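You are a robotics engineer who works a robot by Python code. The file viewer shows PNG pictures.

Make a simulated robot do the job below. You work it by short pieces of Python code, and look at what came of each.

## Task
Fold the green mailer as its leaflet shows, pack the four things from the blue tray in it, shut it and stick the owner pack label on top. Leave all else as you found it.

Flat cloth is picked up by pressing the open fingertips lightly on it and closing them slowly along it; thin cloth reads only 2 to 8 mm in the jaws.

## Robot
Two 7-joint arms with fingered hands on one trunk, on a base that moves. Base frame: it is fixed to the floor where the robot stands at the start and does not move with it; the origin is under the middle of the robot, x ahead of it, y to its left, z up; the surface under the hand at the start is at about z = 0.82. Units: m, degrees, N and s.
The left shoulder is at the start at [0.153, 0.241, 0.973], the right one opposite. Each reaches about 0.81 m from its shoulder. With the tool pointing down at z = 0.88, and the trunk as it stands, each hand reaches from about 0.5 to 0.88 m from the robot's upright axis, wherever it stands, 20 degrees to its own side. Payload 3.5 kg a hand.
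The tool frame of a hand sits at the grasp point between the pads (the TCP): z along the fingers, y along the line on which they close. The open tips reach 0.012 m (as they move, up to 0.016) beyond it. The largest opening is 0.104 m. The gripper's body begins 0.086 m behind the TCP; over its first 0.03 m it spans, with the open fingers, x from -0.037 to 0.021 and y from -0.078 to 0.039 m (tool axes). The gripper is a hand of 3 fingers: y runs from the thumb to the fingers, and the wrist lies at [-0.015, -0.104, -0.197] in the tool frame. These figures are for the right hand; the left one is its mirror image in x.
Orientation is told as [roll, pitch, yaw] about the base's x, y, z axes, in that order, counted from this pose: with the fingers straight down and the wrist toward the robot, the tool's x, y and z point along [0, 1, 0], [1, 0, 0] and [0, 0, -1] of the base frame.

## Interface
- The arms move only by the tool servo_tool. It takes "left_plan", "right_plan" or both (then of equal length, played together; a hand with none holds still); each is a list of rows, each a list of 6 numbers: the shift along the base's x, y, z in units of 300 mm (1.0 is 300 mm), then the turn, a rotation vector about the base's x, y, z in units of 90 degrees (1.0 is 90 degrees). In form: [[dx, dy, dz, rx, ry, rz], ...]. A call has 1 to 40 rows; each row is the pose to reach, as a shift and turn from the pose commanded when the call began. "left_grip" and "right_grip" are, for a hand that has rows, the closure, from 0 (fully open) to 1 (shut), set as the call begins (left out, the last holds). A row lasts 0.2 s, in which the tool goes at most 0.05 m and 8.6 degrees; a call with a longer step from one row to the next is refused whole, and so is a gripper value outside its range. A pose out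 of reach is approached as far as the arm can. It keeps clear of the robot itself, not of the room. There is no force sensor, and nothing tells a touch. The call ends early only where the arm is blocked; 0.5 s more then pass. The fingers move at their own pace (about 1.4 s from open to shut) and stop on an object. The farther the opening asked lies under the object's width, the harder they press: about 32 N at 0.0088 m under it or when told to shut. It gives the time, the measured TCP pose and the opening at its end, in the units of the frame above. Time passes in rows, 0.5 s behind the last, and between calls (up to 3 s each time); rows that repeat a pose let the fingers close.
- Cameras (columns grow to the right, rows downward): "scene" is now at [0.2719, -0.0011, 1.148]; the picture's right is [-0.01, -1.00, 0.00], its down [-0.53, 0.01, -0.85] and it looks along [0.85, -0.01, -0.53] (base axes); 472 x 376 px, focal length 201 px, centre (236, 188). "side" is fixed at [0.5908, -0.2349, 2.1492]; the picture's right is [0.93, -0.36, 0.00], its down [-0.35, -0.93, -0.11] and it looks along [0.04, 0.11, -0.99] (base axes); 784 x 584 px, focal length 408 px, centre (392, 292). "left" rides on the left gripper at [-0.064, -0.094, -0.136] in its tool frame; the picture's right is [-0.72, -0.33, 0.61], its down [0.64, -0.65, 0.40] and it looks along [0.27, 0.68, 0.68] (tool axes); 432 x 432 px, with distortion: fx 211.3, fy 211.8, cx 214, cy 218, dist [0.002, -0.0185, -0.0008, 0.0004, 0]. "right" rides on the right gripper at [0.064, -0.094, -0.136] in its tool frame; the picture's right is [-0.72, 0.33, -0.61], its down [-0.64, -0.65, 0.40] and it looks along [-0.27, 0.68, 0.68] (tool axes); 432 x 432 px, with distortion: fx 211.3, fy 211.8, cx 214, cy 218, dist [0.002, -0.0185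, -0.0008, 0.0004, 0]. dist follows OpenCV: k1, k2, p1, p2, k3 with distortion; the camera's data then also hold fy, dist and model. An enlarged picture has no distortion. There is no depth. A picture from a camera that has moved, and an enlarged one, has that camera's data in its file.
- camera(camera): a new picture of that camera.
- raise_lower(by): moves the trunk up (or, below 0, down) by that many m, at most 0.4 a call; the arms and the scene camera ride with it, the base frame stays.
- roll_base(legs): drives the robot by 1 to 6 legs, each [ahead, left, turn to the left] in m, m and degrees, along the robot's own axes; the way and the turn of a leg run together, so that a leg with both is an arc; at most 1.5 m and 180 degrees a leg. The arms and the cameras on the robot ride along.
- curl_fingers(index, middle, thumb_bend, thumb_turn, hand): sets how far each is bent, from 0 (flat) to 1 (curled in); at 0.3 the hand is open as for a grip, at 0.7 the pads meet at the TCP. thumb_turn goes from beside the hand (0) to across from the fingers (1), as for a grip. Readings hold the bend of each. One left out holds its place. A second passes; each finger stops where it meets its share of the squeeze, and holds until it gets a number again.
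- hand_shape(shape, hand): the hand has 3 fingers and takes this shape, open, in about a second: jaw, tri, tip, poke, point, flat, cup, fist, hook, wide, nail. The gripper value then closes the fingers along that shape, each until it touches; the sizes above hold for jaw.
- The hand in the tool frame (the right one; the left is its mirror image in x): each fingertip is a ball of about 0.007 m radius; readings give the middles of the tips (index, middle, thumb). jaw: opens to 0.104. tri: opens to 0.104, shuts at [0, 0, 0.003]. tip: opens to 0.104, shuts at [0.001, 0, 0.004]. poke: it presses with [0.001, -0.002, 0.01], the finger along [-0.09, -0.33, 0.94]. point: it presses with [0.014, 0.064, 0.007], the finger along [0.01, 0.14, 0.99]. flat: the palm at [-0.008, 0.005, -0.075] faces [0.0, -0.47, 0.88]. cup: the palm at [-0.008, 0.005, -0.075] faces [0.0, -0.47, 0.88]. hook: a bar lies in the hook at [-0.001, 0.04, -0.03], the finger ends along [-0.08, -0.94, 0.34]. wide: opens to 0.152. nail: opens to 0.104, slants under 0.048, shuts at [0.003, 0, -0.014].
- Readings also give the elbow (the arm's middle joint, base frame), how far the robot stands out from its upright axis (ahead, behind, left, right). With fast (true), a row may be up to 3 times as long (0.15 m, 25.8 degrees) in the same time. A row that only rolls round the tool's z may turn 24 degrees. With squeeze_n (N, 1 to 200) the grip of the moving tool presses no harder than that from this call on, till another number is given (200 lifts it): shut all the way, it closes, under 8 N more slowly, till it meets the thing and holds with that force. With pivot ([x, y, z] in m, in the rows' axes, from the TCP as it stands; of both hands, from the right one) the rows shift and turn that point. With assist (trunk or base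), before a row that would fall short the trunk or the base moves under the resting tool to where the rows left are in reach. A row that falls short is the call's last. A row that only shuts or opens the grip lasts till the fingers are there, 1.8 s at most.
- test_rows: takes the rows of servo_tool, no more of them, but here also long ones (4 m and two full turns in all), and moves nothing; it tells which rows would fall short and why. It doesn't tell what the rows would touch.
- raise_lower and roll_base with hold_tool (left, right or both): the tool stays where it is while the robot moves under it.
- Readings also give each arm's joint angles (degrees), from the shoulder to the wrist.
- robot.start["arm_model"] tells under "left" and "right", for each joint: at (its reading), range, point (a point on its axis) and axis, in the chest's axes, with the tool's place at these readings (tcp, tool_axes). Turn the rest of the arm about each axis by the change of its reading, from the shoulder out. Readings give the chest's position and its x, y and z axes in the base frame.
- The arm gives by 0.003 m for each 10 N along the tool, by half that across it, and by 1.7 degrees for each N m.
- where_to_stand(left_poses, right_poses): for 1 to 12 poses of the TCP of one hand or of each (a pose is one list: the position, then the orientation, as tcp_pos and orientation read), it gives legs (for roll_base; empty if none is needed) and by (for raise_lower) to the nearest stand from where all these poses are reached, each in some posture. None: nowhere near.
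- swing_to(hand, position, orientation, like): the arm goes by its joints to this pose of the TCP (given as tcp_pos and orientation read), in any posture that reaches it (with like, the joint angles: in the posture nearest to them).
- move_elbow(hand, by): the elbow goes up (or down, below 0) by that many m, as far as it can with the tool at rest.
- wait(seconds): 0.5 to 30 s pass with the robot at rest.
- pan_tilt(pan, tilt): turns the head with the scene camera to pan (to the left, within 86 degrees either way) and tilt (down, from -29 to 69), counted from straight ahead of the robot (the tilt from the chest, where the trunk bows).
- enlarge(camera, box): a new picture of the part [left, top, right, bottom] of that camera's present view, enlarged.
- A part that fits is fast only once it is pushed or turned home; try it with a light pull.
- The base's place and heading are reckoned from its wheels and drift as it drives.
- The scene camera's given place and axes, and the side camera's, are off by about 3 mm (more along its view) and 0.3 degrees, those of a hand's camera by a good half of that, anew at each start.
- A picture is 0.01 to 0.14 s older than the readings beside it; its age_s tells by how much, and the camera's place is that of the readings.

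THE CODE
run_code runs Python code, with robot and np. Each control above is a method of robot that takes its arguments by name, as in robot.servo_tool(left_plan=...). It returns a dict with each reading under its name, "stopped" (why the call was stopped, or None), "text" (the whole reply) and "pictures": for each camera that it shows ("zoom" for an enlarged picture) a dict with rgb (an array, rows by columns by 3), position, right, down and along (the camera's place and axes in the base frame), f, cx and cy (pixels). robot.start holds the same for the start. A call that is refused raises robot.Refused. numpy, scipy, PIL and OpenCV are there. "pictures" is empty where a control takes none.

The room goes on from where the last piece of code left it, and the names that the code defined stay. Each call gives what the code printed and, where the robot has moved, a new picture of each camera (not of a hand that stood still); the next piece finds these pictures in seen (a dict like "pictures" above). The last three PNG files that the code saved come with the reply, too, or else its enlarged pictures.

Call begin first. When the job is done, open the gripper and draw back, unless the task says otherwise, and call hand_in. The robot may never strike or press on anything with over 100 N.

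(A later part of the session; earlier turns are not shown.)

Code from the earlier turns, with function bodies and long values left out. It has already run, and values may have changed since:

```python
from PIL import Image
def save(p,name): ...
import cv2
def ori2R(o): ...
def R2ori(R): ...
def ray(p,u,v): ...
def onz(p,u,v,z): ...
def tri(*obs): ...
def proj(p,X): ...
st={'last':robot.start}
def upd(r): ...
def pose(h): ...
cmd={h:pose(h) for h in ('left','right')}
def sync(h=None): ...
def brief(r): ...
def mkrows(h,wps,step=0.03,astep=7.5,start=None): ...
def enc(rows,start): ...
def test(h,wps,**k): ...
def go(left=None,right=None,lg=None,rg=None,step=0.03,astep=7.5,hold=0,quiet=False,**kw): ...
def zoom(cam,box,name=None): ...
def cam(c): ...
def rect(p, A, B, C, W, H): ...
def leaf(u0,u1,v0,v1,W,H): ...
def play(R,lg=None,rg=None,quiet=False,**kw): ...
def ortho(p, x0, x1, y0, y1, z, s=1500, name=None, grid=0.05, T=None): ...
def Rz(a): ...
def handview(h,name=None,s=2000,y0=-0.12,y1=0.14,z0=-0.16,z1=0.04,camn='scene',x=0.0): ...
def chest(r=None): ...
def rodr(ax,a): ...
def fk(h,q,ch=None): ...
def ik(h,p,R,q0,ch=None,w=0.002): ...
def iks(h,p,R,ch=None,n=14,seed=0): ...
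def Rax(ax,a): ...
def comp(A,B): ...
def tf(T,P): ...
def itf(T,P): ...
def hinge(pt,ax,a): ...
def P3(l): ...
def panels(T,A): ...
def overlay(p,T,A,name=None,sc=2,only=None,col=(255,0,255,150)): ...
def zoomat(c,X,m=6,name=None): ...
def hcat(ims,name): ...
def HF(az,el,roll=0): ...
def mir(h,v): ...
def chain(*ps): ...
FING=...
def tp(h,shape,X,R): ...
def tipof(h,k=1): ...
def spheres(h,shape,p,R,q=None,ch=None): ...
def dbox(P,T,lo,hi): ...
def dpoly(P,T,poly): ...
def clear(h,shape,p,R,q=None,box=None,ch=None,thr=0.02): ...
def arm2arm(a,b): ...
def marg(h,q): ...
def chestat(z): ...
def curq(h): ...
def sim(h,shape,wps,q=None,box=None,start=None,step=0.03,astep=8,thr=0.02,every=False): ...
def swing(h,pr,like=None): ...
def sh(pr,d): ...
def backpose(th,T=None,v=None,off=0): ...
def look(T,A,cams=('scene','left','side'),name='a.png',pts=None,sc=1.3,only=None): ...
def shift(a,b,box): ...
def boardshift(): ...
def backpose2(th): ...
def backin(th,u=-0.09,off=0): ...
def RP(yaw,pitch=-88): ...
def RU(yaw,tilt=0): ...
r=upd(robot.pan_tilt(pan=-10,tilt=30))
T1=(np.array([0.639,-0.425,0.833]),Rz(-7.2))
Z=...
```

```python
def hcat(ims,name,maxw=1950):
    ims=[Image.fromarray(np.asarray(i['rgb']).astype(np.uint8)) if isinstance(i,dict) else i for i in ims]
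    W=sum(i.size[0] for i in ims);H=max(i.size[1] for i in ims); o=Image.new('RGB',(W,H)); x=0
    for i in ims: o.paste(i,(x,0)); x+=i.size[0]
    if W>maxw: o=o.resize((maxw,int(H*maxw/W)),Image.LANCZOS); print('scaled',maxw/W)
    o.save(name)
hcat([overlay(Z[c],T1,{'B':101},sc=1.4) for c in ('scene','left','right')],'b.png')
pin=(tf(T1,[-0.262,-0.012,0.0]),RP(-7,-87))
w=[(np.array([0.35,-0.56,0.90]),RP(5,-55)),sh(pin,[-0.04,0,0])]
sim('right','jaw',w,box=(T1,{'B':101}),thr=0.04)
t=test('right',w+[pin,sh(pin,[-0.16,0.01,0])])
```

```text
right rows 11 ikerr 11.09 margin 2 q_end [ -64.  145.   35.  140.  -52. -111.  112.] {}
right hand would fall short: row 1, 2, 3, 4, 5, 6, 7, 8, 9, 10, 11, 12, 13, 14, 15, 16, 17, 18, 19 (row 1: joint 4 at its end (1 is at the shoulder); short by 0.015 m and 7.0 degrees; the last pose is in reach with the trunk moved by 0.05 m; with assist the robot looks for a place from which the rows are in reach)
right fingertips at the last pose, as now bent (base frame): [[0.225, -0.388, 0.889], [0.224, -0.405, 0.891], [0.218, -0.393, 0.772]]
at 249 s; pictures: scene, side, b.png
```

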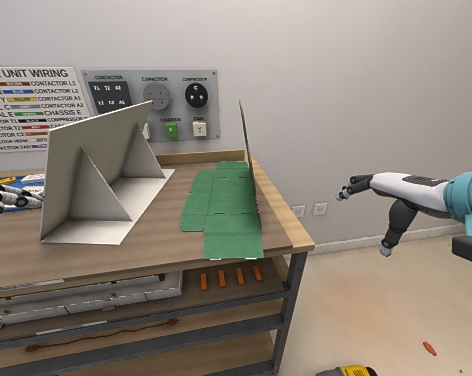

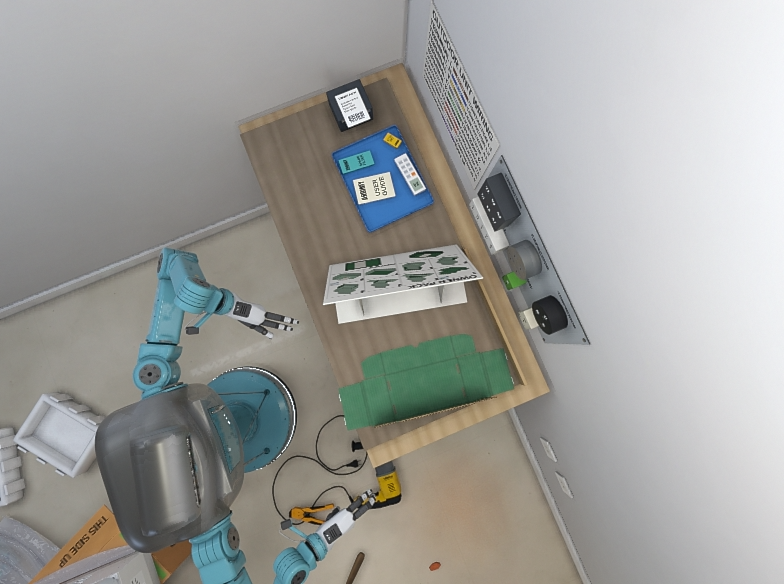

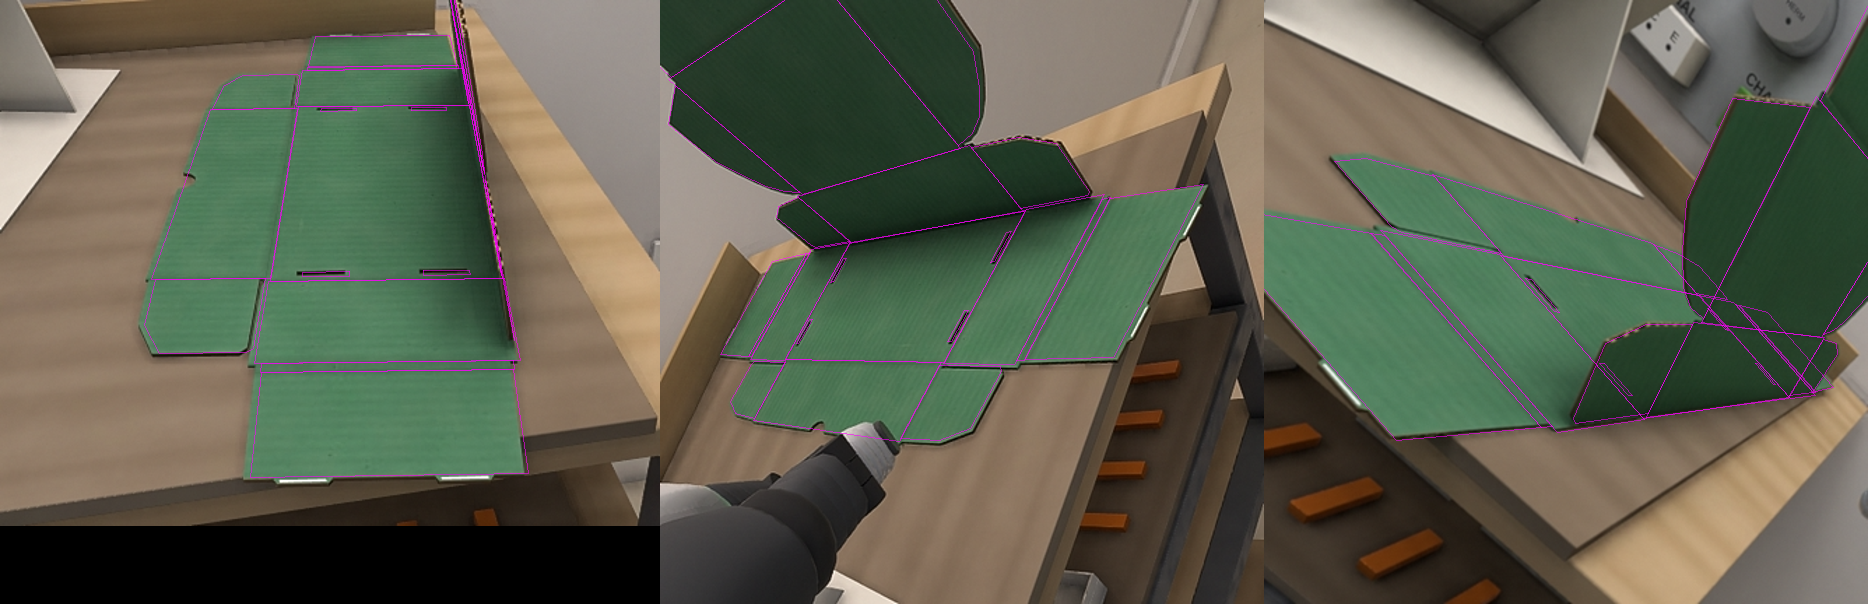

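```python
w=[(np.array([0.44,-0.68,0.92]),RP(10,-22)),(np.array([0.44,-0.70,0.85]),RP(15,-87))]
sim('right','jaw',w,box=(T1,{'B':101}),thr=0.06)
t=test('right',w)
if 'every row' in t['text']:
    r=go(right=w,rg=0.6); print(r['right_elbow'])
    w=[(np.array([0.33,-0.66,0.835]),RP(8,-87)),sh(pin,[-0.045,0,0])]
    sim('right','jaw',w,box=(T1,{'B':101}),thr=0.04)
    t=test('right',w+[pin,sh(pin,[-0.16,0.01,0])])
```

```text
right rows 14 ikerr 0.00 margin 4 q_end [ 13.  31.  12. 100.   2.  31.  37.] {}
every row is in reach
right fingertips at the last pose, as now bent (base frame): [[0.445, -0.692, 0.906], [0.451, -0.708, 0.908], [0.44, -0.7, 0.789]]
t=252.1 stopped=None
 left [ 0.2663 -0.0486  1.0086] [ -0.1   4.  -35. ] w=0.0000 q=[  99.8   63.9  -30.2  119.1  101.6 -105.1   19.7]
 right [ 0.439  -0.6991  0.8486] [ -0.8 -87.5  16.2] w=0.0399 q=[ 14.7  24.6  15.9  98.7 -13.   33.2  47.8]
[-0.0241, -0.7118, 0.7333]
right rows 13 ikerr 0.00 margin 2 q_end [ -8. -21. -22. 114.  -0.  35. -34.] {}
right hand would fall short: row 21 (row 21: the arm would meet the robot's body; short by 0.022 m and 0.0 degrees; the last pose is in reach with the trunk moved by 0.05 m; with assist the robot looks for a place from which the rows are in reach)
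right fingertips at the last pose, as now bent (base frame): [[0.225, -0.388, 0.858], [0.223, -0.405, 0.859], [0.22, -0.394, 0.802]]
at 252 s; pictures: scene, right, side
```

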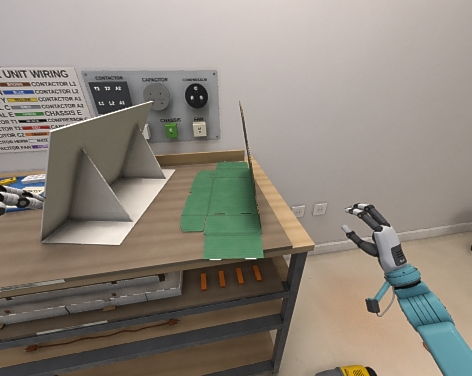

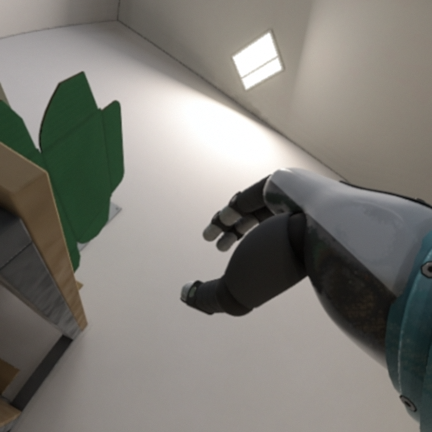

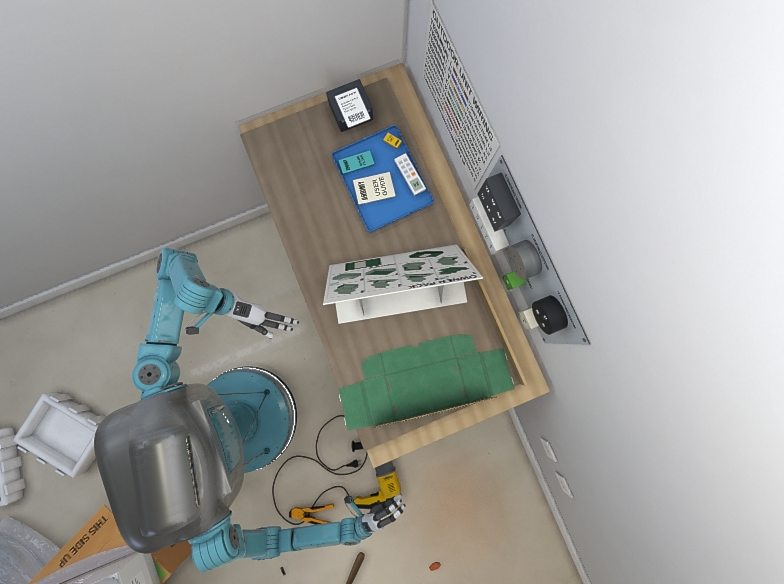

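```python
pin=(tf(T1,[-0.264,-0.012,0.0]),RP(-4,-87))
r=go(right=[w[0],sh(pin,[-0.045,0,0])],quiet=True)
r=go(right=[pin],step=0.012); print([tipof('right',k) for k in range(3)])
P=pin[0]; pts=np.array([P+[-.05,-.06,-.05],P+[.06,.06,.05],P+[-.05,.06,.05],P+[.06,-.06,-.05]])
hcat([zoomat(c,pts) for c in ('left','right','side')],'a.png')
```

```text
right err [ 0.0011  0.0015 -0.0022] 0.4
t=258.5 stopped=None
 left [ 0.2664 -0.0485  1.0085] [ -0.1   4.1 -35. ] w=0.0000 q=[  99.9   63.9  -30.2  119.1  101.7 -105.2   19.7]
 right [ 0.3767 -0.4023  0.8308] [ -1.7 -87.3  -2. ] w=0.0399 q=[ 20.5  10.8 -46.2 109.9  64.7  53.2 -79.7]
[array([ 0.3829, -0.3969,  0.8578]), array([ 0.3813, -0.414 ,  0.8594]), array([ 0.3782, -0.4027,  0.8023])]
at 258 s; pictures: scene, right, side, a.png
```

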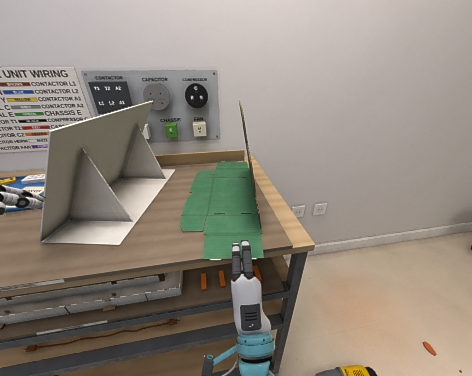

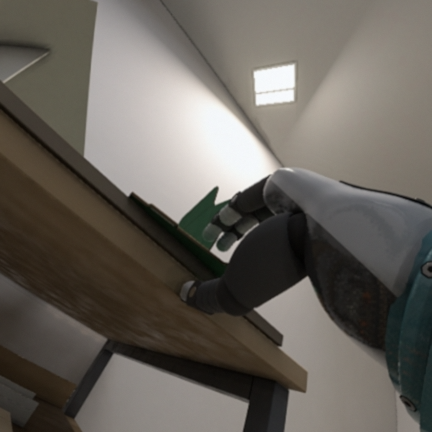

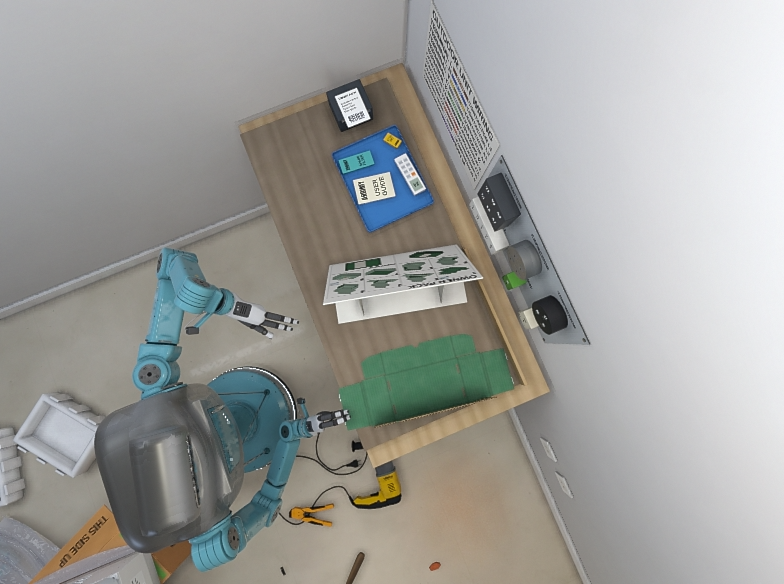

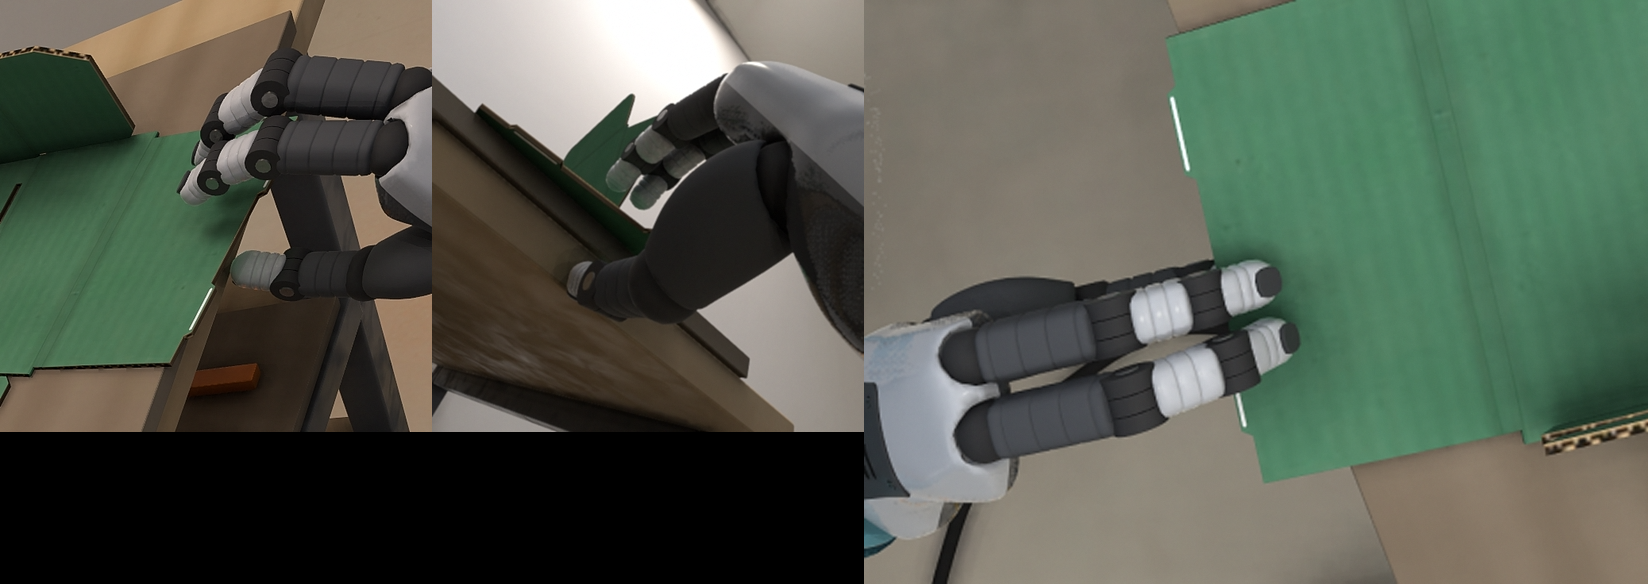

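```python
r=go(right=[sh(pin,[0,0,0.002])],rg=1.0,hold=5,squeeze_n=20)
print(r['right_fingertips'])
r=go(right=[sh(pin,[-0.07,0.0,0.003])],step=0.008)
T2=(T1[0]+[-0.07,0,0],T1[1])
flat=[(-.28,-.1,0),(.28,-.1,0),(.28,.15,0),(-.28,.15,0)]
Z=look(T2,{'B':101},cams=('scene','left','side'),name='b.png',pts=flat)
```

```text
t=260.1 stopped=None
 left [ 0.266  -0.0485  1.0087] [ -0.1   4.  -35. ] w=0.0000 q=[  99.9   63.9  -30.2  119.1  101.6 -105.1   19.7]
 right [ 0.3758 -0.4037  0.834 ] [  0.1 -87.3  -3.8] w=0.0018 q=[ 20.4  10.9 -46.1 110.5  64.9  53.  -79.9]
[[0.0067, 0.0062, 0.0044], [-0.0109, 0.0071, 0.0053], [0.0, -0.0168, 0.0036]]
right err [ 0.0021  0.0017 -0.0026] 0.4
t=262.5 stopped=None
 left [ 0.2664 -0.0485  1.0085] [ -0.1   4.1 -35. ] w=0.0000 q=[  99.8   63.9  -30.2  119.1  101.6 -105.1   19.7]
 right [ 0.3077 -0.4021  0.8334] [ -0.2 -87.3  -3.6] w=0.0000 q=[ 11.1  13.9 -51.2 118.6  59.1  56.9 -82.6]
at 262 s; pictures: scene, right, side, b.png
```

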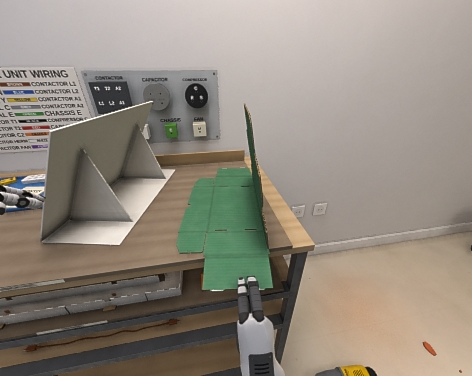

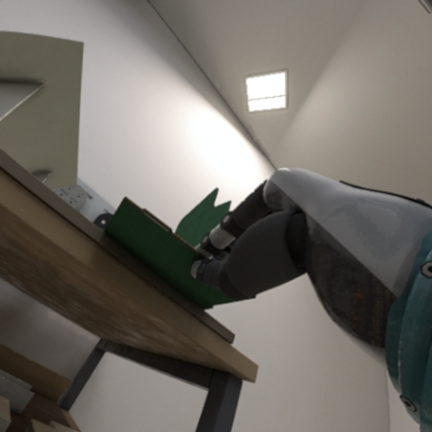

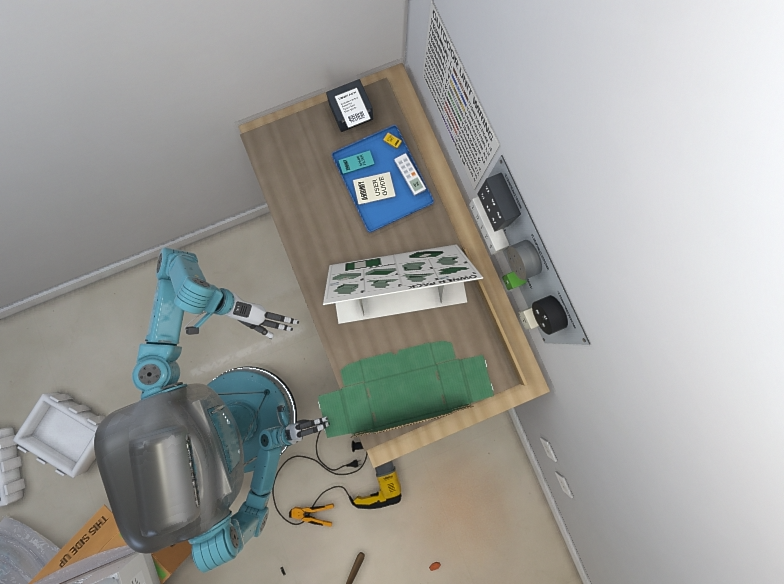

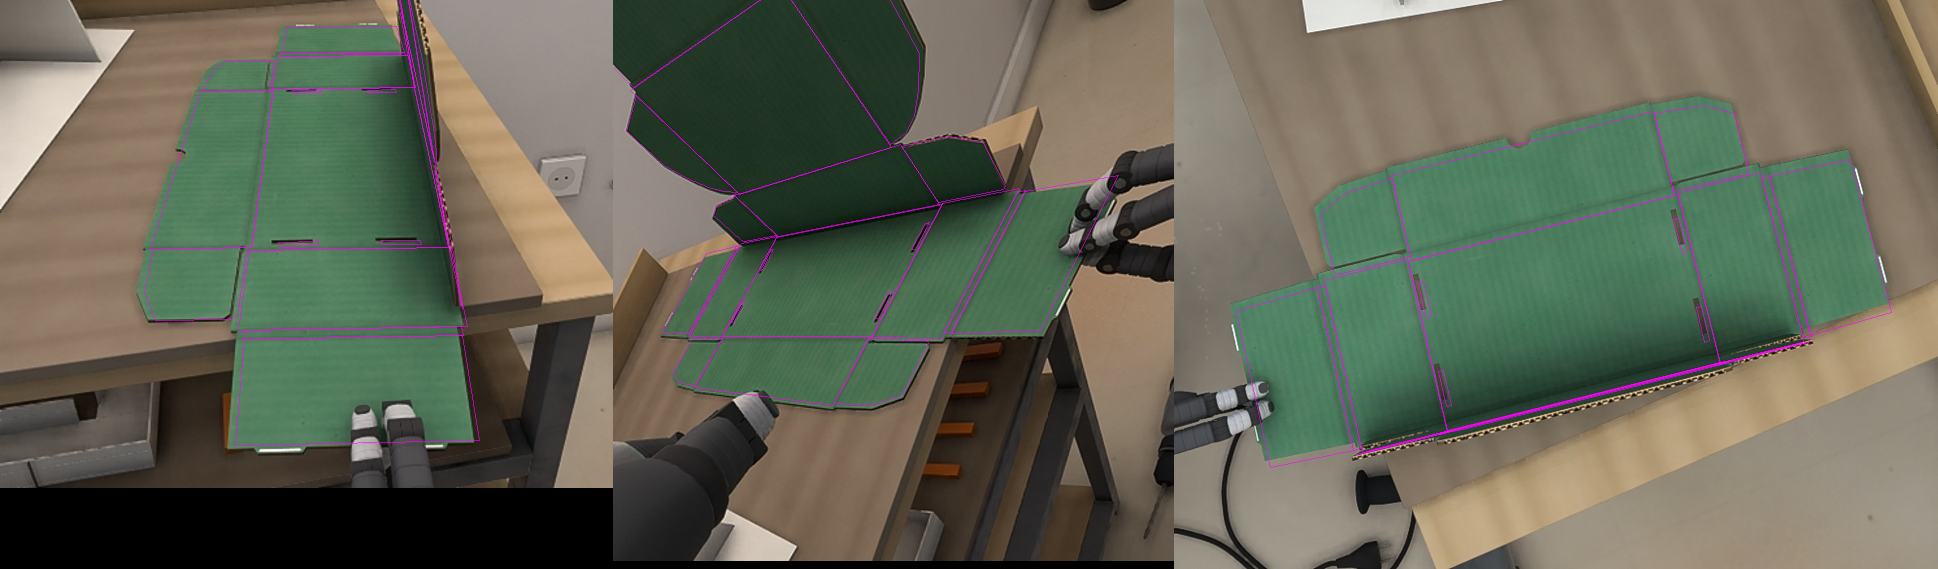

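```python
T2=(np.array([0.569,-0.423,0.833]),Rz(-7.2))
def TB(x,y,a): return (np.array([x,y,0.833]),Rz(a))
def yawof(T): return np.degrees(np.arctan2(T[1][1,0],T[1][0,0]))
def pinT(T,d=-12): return (tf(T,[-0.238,-0.012,0.003]),RP(yawof(T)+d,-87))
path=[(0.569,-0.423,-7.2),(0.53,-0.425,0),(0.50,-0.43,12),(0.48,-0.432,30),(0.465,-0.432,50),(0.455,-0.43,70),(0.445,-0.425,91.3)]
w=[pinT(TB(*p)) for p in path]
sim('right','shut',w,thr=0.04); t=test('right',w)
r=go(right=[cmd['right']],rg=0.8,hold=3,quiet=True)
r=go(right=[w[0]],step=0.01,quiet=True)
r=go(right=[w[0]],rg=1.0,hold=6,squeeze_n=32)
r=go(right=w[1:4],step=0.01,astep=3)
Z=look(TB(*path[3]),{'B':101},cams=('scene','left','side'),name='b.png',pts=flat)
```

```text
right rows 18 ikerr 2.05 margin 4 q_end [ 76.  34. -56.  11.   9. 111.  76.] {}
right hand would fall short: row 19 (row 19: the arm is stretched; short by 0.018 m and 5.0 degrees; the last pose is in reach with the trunk moved by -0.1 m; with assist the robot looks for a place from which the rows are in reach)
right fingertips at the last pose, as now bent (base frame): [[0.458, -0.657, 0.837], [0.474, -0.661, 0.838], [0.464, -0.661, 0.824]]
right err [ 0.0019  0.0017 -0.0028] 0.4
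right err [ 0.001  -0.0007 -0.0029] 0.2
right err [ 0.001  -0.0007 -0.0025] 0.0
t=267.6 stopped=None
 left [ 0.2662 -0.0489  1.0086] [ -0.1   4.1 -35. ] w=0.0000 q=[  99.9   63.8  -30.2  119.1  101.6 -105.1   19.8]
 right [ 0.3324 -0.4058  0.8335] [ -0.9 -87.  -18.3] w=0.0000 q=[ 14.2   1.4 -48.7 108.4  55.5  64.8 -90. ]
right err [ 0.0015 -0.     -0.003 ] 0.3
t=272.4 stopped=None
 left [ 0.2663 -0.0489  1.0087] [ -0.1   4.1 -35. ] w=0.0000 q=[ 100.    63.8  -30.2  119.1  101.7 -105.2   19.8]
 right [ 0.2814 -0.5614  0.833 ] [ -3.4 -87.2  21.2] w=0.0000 q=[ -0.6  64.  -37.  129.7  64.9  65.7 -41. ]
at 272 s; pictures: scene, right, side, b.png
```

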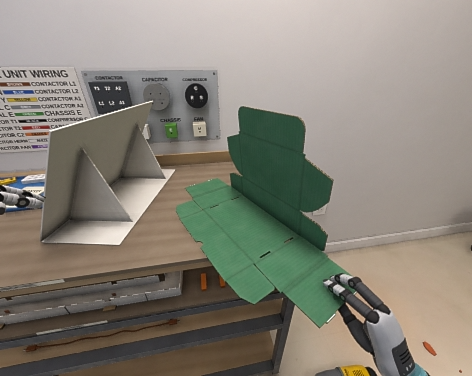

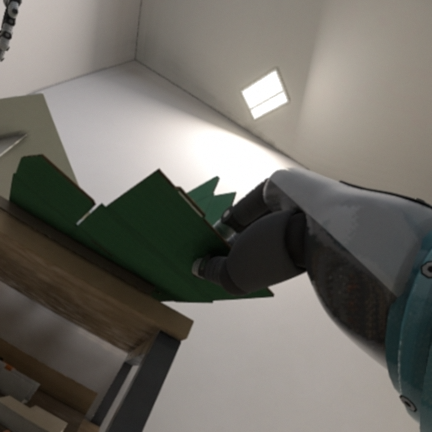

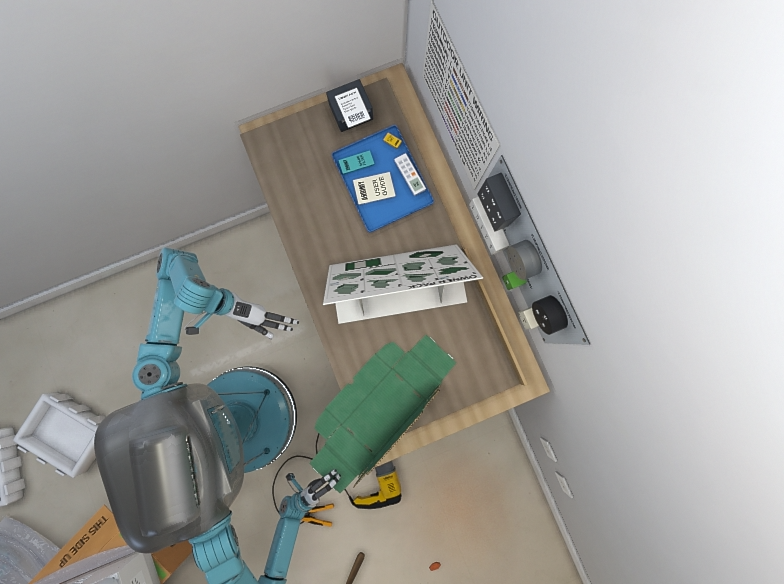

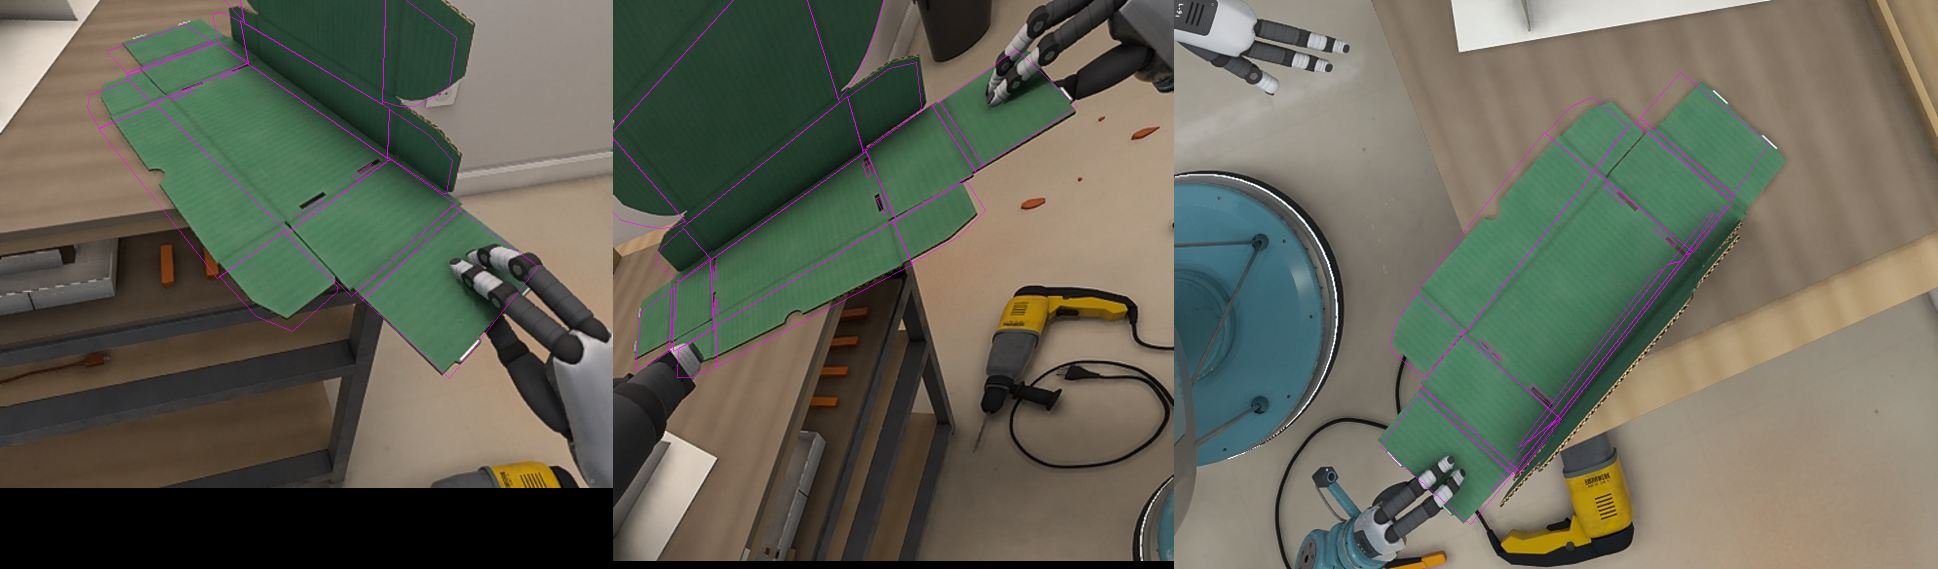

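```python
Tm=TB(0.462,-0.43,62)
r=go(right=[pinT(TB(*path[4])),pinT(Tm)],step=0.01,astep=3,quiet=True)
r=go(right=[cmd['right']],rg=0.8,hold=3,quiet=True)
w2=[pinT(Tm,-48),pinT(TB(0.452,-0.428,78),-48),pinT(TB(0.443,-0.425,93.3),-48)]
t=test('right',w2); sim('right','shut',w2,thr=0.04)
r=go(right=[w2[0]],quiet=True)
r=go(right=[w2[0]],rg=1.0,hold=6,quiet=True)
r=go(right=w2[1:],step=0.01,astep=3)
T3=TB(0.445,-0.425,91.3)
Z=look(T3,{'B':101},cams=('scene','left','side'),name='b.png',pts=flat)
```

```text
every row is in reach
right fingertips at the last pose, as now bent (base frame): [[0.469, -0.654, 0.851], [0.481, -0.666, 0.851], [0.471, -0.66, 0.816]]
right rows 9 ikerr 0.00 margin 27 q_end [ 50.  57. -49.  69.  33.  67.  40.] {}
right err [ 0.0003  0.0007 -0.0036] 0.3
right err [ 0.0005  0.0008 -0.0032] 0.2
t=283.7 stopped=None
 left [ 0.2665 -0.0489  1.0086] [ -0.1   4.1 -35. ] w=0.0000 q=[  99.8   63.9  -30.2  119.1  101.6 -105.1   19.8]
 right [ 0.4682 -0.6627  0.8346] [  1.2 -87.4  44.3] w=0.0000 q=[ 48.8  56.  -46.7  67.6  30.8  67.4  40.6]
at 284 s; pictures: scene, right, side, b.png
```

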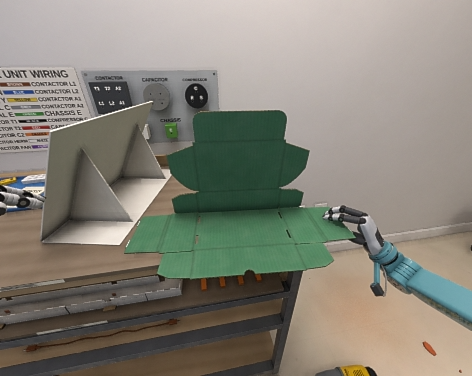

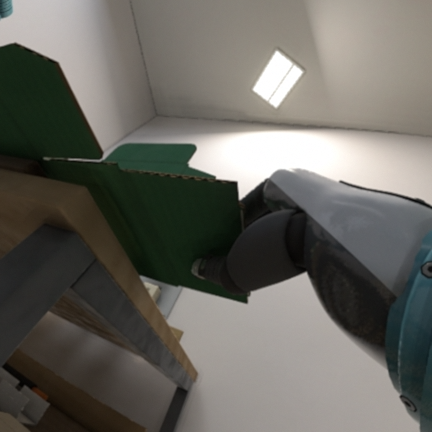

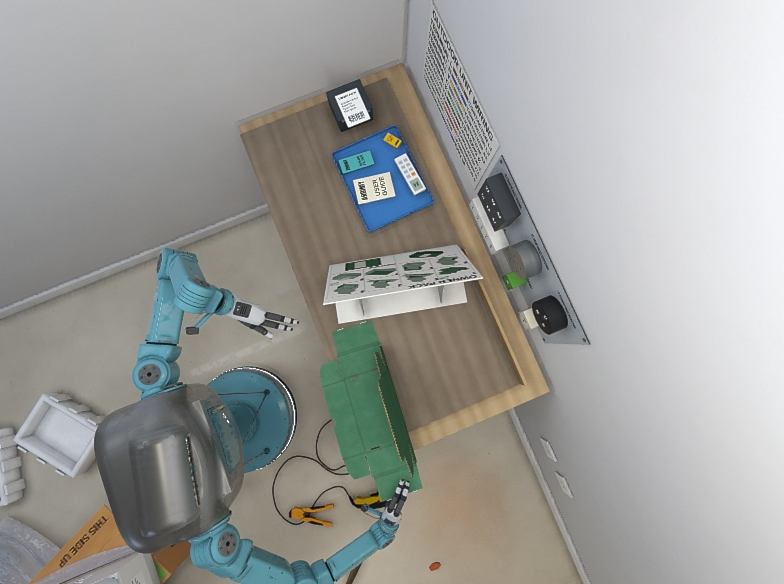

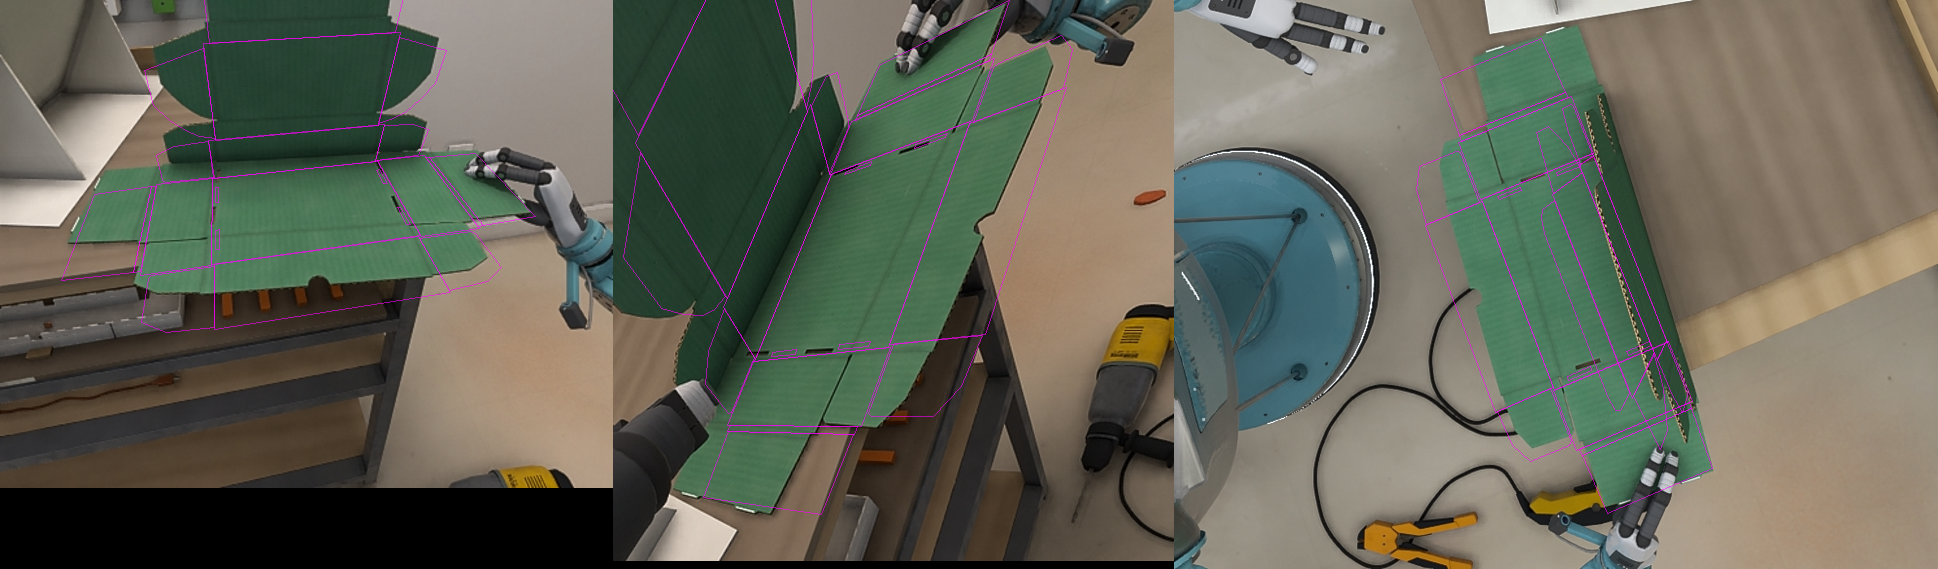

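```python
from scipy.optimize import minimize
def gmask(p):
    a=np.asarray(p['rgb']).astype(float); R_,G_,B_=a[...,0],a[...,1],a[...,2]
    return (G_>R_*1.2+2)&(G_>B_*1.12+2)
def shp(h):
    s=st['last'][h+'_shape']; return s if s in FING else 'jaw'
def rmask(p):
    H,W=p['rgb'].shape[:2]; m=np.zeros((H,W),np.uint8)
    for h in ('left','right'):
      for s_ in ([shp(h)] if shp(h)!='jaw' else ['jaw','shut']):
        P,r=spheres(h,s_,*pose(h),curq(h)); z=(P-p['position'])@p['along']
        for X,rr,zz in zip(P,r,z):
            if zz>0.04:
                u,v=proj(p,X); d=np.linalg.norm(X-p['position'])
                if abs(u)<3000 and abs(v)<3000: cv2.circle(m,(int(u),int(v)),int(p['f']*(rr+0.005)/zz*d/zz),1,-1)
    return m>0
SOFF=np.array([0.0,0.002,0.0])   # side camera frame minus robot frame
def fitbox(Z,T,A,free=('x','y','a'),verbose=True):
    data=[]
    for c,p in Z.items():
        g=gmask(p); data.append((c,p,g.astype(np.float32),(~rmask(p)|g).astype(np.float32)))
    v0=dict(x=T[0][0],y=T[0][1],a=yawof(T),sx=SOFF[0],sy=SOFF[1],**A); sc={'x':0.002,'y':0.002,'a':1.,'sx':0.002,'sy':0.002}
    def un(z):
        v=dict(v0)
        for k,d in zip(free,z): v[k]=v.get(k,0)+d*sc.get(k,2.)
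        return v
    def cost(z):
        v=un(z); P=[tf(Tk,Q) for k,(Tk,Q) in panels(TB(v['x'],v['y'],v['a']),v).items() if not k.startswith('slot')]; e=0
        for c,p,g,w in data:
            m=np.zeros(g.shape,np.uint8); off=np.array([v['sx'],v['sy'],0]) if c=='side' else 0
            for Q in P:
                if ((Q-p['position'])@p['along']).min()<0.02: continue
                cv2.fillPoly(m,[np.round(np.clip(proj(p,Q+off),-1e4,1e4)*16).astype(np.int32)],255,cv2.LINE_8,4)
            e+=(np.abs(m/np.float32(255)-g)*w).sum()/g.size
        return e
    n=len(free); z=np.zeros(n)
    for s_ in (4,1.2):
        z=minimize(cost,z,method='Nelder-Mead',options=dict(initial_simplex=np.r_[[z],z+np.eye(n)*s_],xatol=0.1,fatol=1e-5,maxfev=90*n)).x
    v=un(z)
    if verbose: print('fit',{k:round(float(v[k]),4 if k in('x','y','sx','sy') else 1) for k in free},'cost %.4f'%cost(z))
    return TB(v['x'],v['y'],v['a']),{k:x for k,x in v.items() if k not in('x','y','a','sx','sy')}
import time; t0=time.time()
T3,A3=fitbox(Z,TB(0.465,-0.42,87),{'B':98,'L':0},free=('x','y','a','B','sx','sy')); print(time.time()-t0)
Tg=TB(0.438,-0.425,95.5)
dR=Tg[1]@T3[1].T; p,R=cmd['right']; tgt=(Tg[0]+dR@(p-T3[0]),Rz(2)@dR@R); print(tgt[0]); t=test('right',[tgt])
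r=go(right=[tgt],step=0.006,astep=2)
Z=look(Tg,A3,cams=('scene','left','side'),name='b.png',pts=flat+[(-.1,-.06,.28),(.1,-.06,.28)])
T3,A3=fitbox(Z,Tg,A3,free=('x','y','a','B','L','sx','sy'))
```

```text
fit {'x': 0.4706, 'y': -0.4238, 'a': 86.4, 'B': 96.7, 'sx': -0.003, 'sy': 0.0031} cost 0.0176
2.363433599472046
[ 0.4739 -0.6604  0.836 ]
every row is in reach
right fingertips at the last pose, as now bent (base frame): [[0.472, -0.653, 0.838], [0.486, -0.662, 0.838], [0.476, -0.658, 0.827]]
right err [ 0.0014  0.0018 -0.0012] 0.3
t=285.2 stopped=None
 left [ 0.2664 -0.0489  1.0086] [ -0.1   4.1 -35. ] w=0.0000 q=[  99.8   63.9  -30.2  119.1  101.6 -105.1   19.7]
 right [ 0.4753 -0.6586  0.8348] [ -5.4 -87.2  61.9] w=0.0000 q=[ 59.9  49.3 -52.4  49.4  21.5  80.8  55.3]
fit {'x': 0.4483, 'y': -0.4217, 'a': 92.9, 'B': 95.5, 'L': 0.6, 'sx': -0.0008, 'sy': 0.0045} cost 0.0228
at 285 s; pictures: scene, right, side, b.png
```

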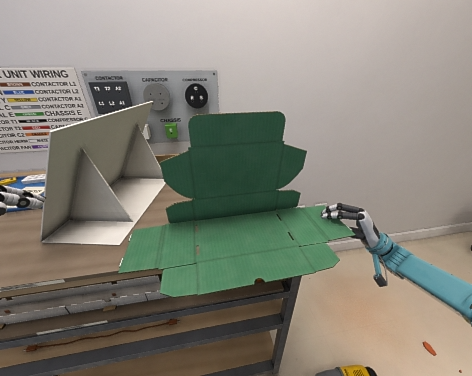

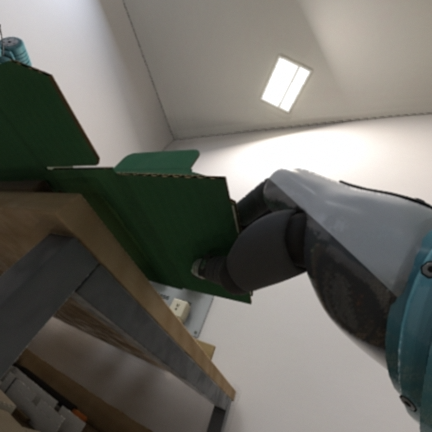

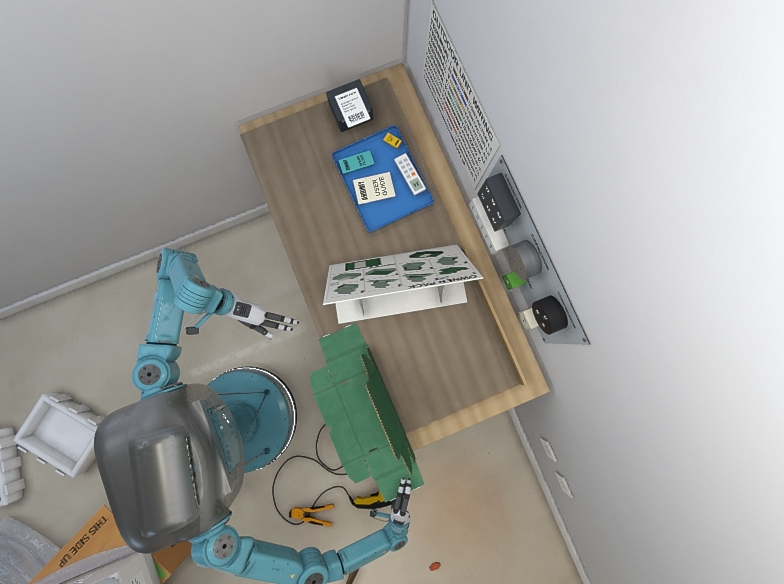

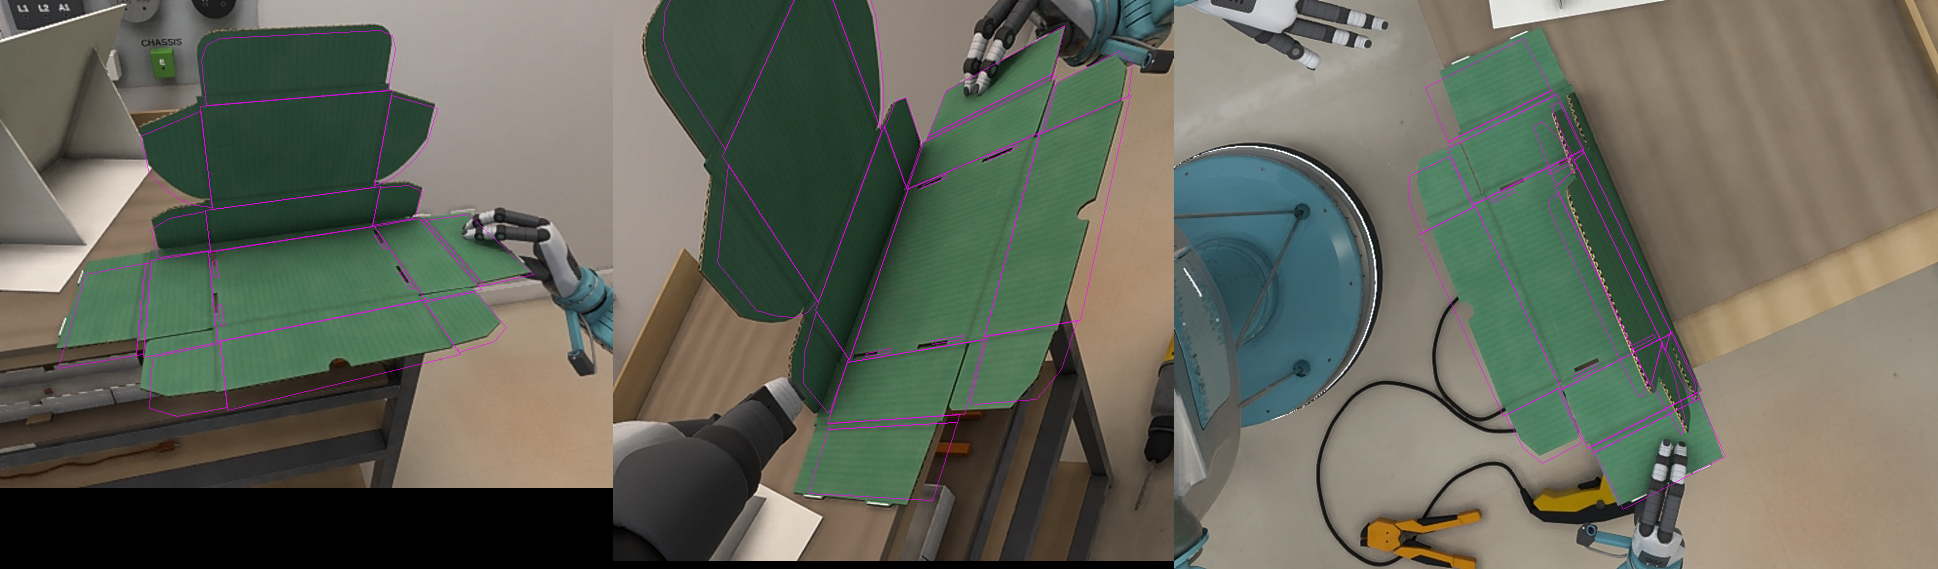

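```python
p,R=cmd['right']
r=go(right=[(p+[-0.008,-0.002,0],Rz(3)@R)],step=0.004,astep=1.5,quiet=True)
r=go(right=[sh(cmd['right'],[0,0,-0.001])],rg=0.6,hold=4,quiet=True)
p,R=cmd['right']
r=go(right=[(p+[-0.03,-0.07,0],R),(np.array([0.40,-0.77,0.86]),RP(45,-60))])
full=flat+[(-.1,-.06,.28),(.1,-.06,.28)]
def meas(T,A,free=('x','y','a'),cams=('scene','left','side'),pts=None,name='b.png',sc=1.3,only=None):
    Z={c:zoomat(c,tf(T,np.array(pts if pts is not None else full))) for c in cams}
    if free: T,A=fitbox(Z,T,A,free=free)
    if name: hcat([overlay(Z[c],T,A,sc=sc if c!='side' else sc*0.75,only=only) for c in Z],name)
    st['Z']=Z; return T,A
SOFF=np.array([-0.0015,0.004,0])
T3,A3=meas(TB(0.437,-0.423,94),A3,free=('x','y','a','B','L'),cams=('scene','left','right','side'),sc=1.0)
print(boardshift())
```

```text
right err [-0.0004  0.0009 -0.0026] 0.5
t=289.6 stopped=None
 left [ 0.2663 -0.0489  1.0085] [ -0.1   4.1 -35. ] w=0.0000 q=[  99.8   63.9  -30.2  119.1  101.6 -105.1   19.7]
 right [ 0.3996 -0.7691  0.8574] [  0.3 -59.7  45.1] w=0.0417 q=[ 46.2  87.8 -51.5  80.5  26.9  59.9  56.3]
fit {'x': 0.4408, 'y': -0.4246, 'a': 92.8, 'B': 94.0, 'L': 1.8} cost 0.0350
[-0.0038  0.0074]
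at 290 s; pictures: scene, right, side, b.png
```

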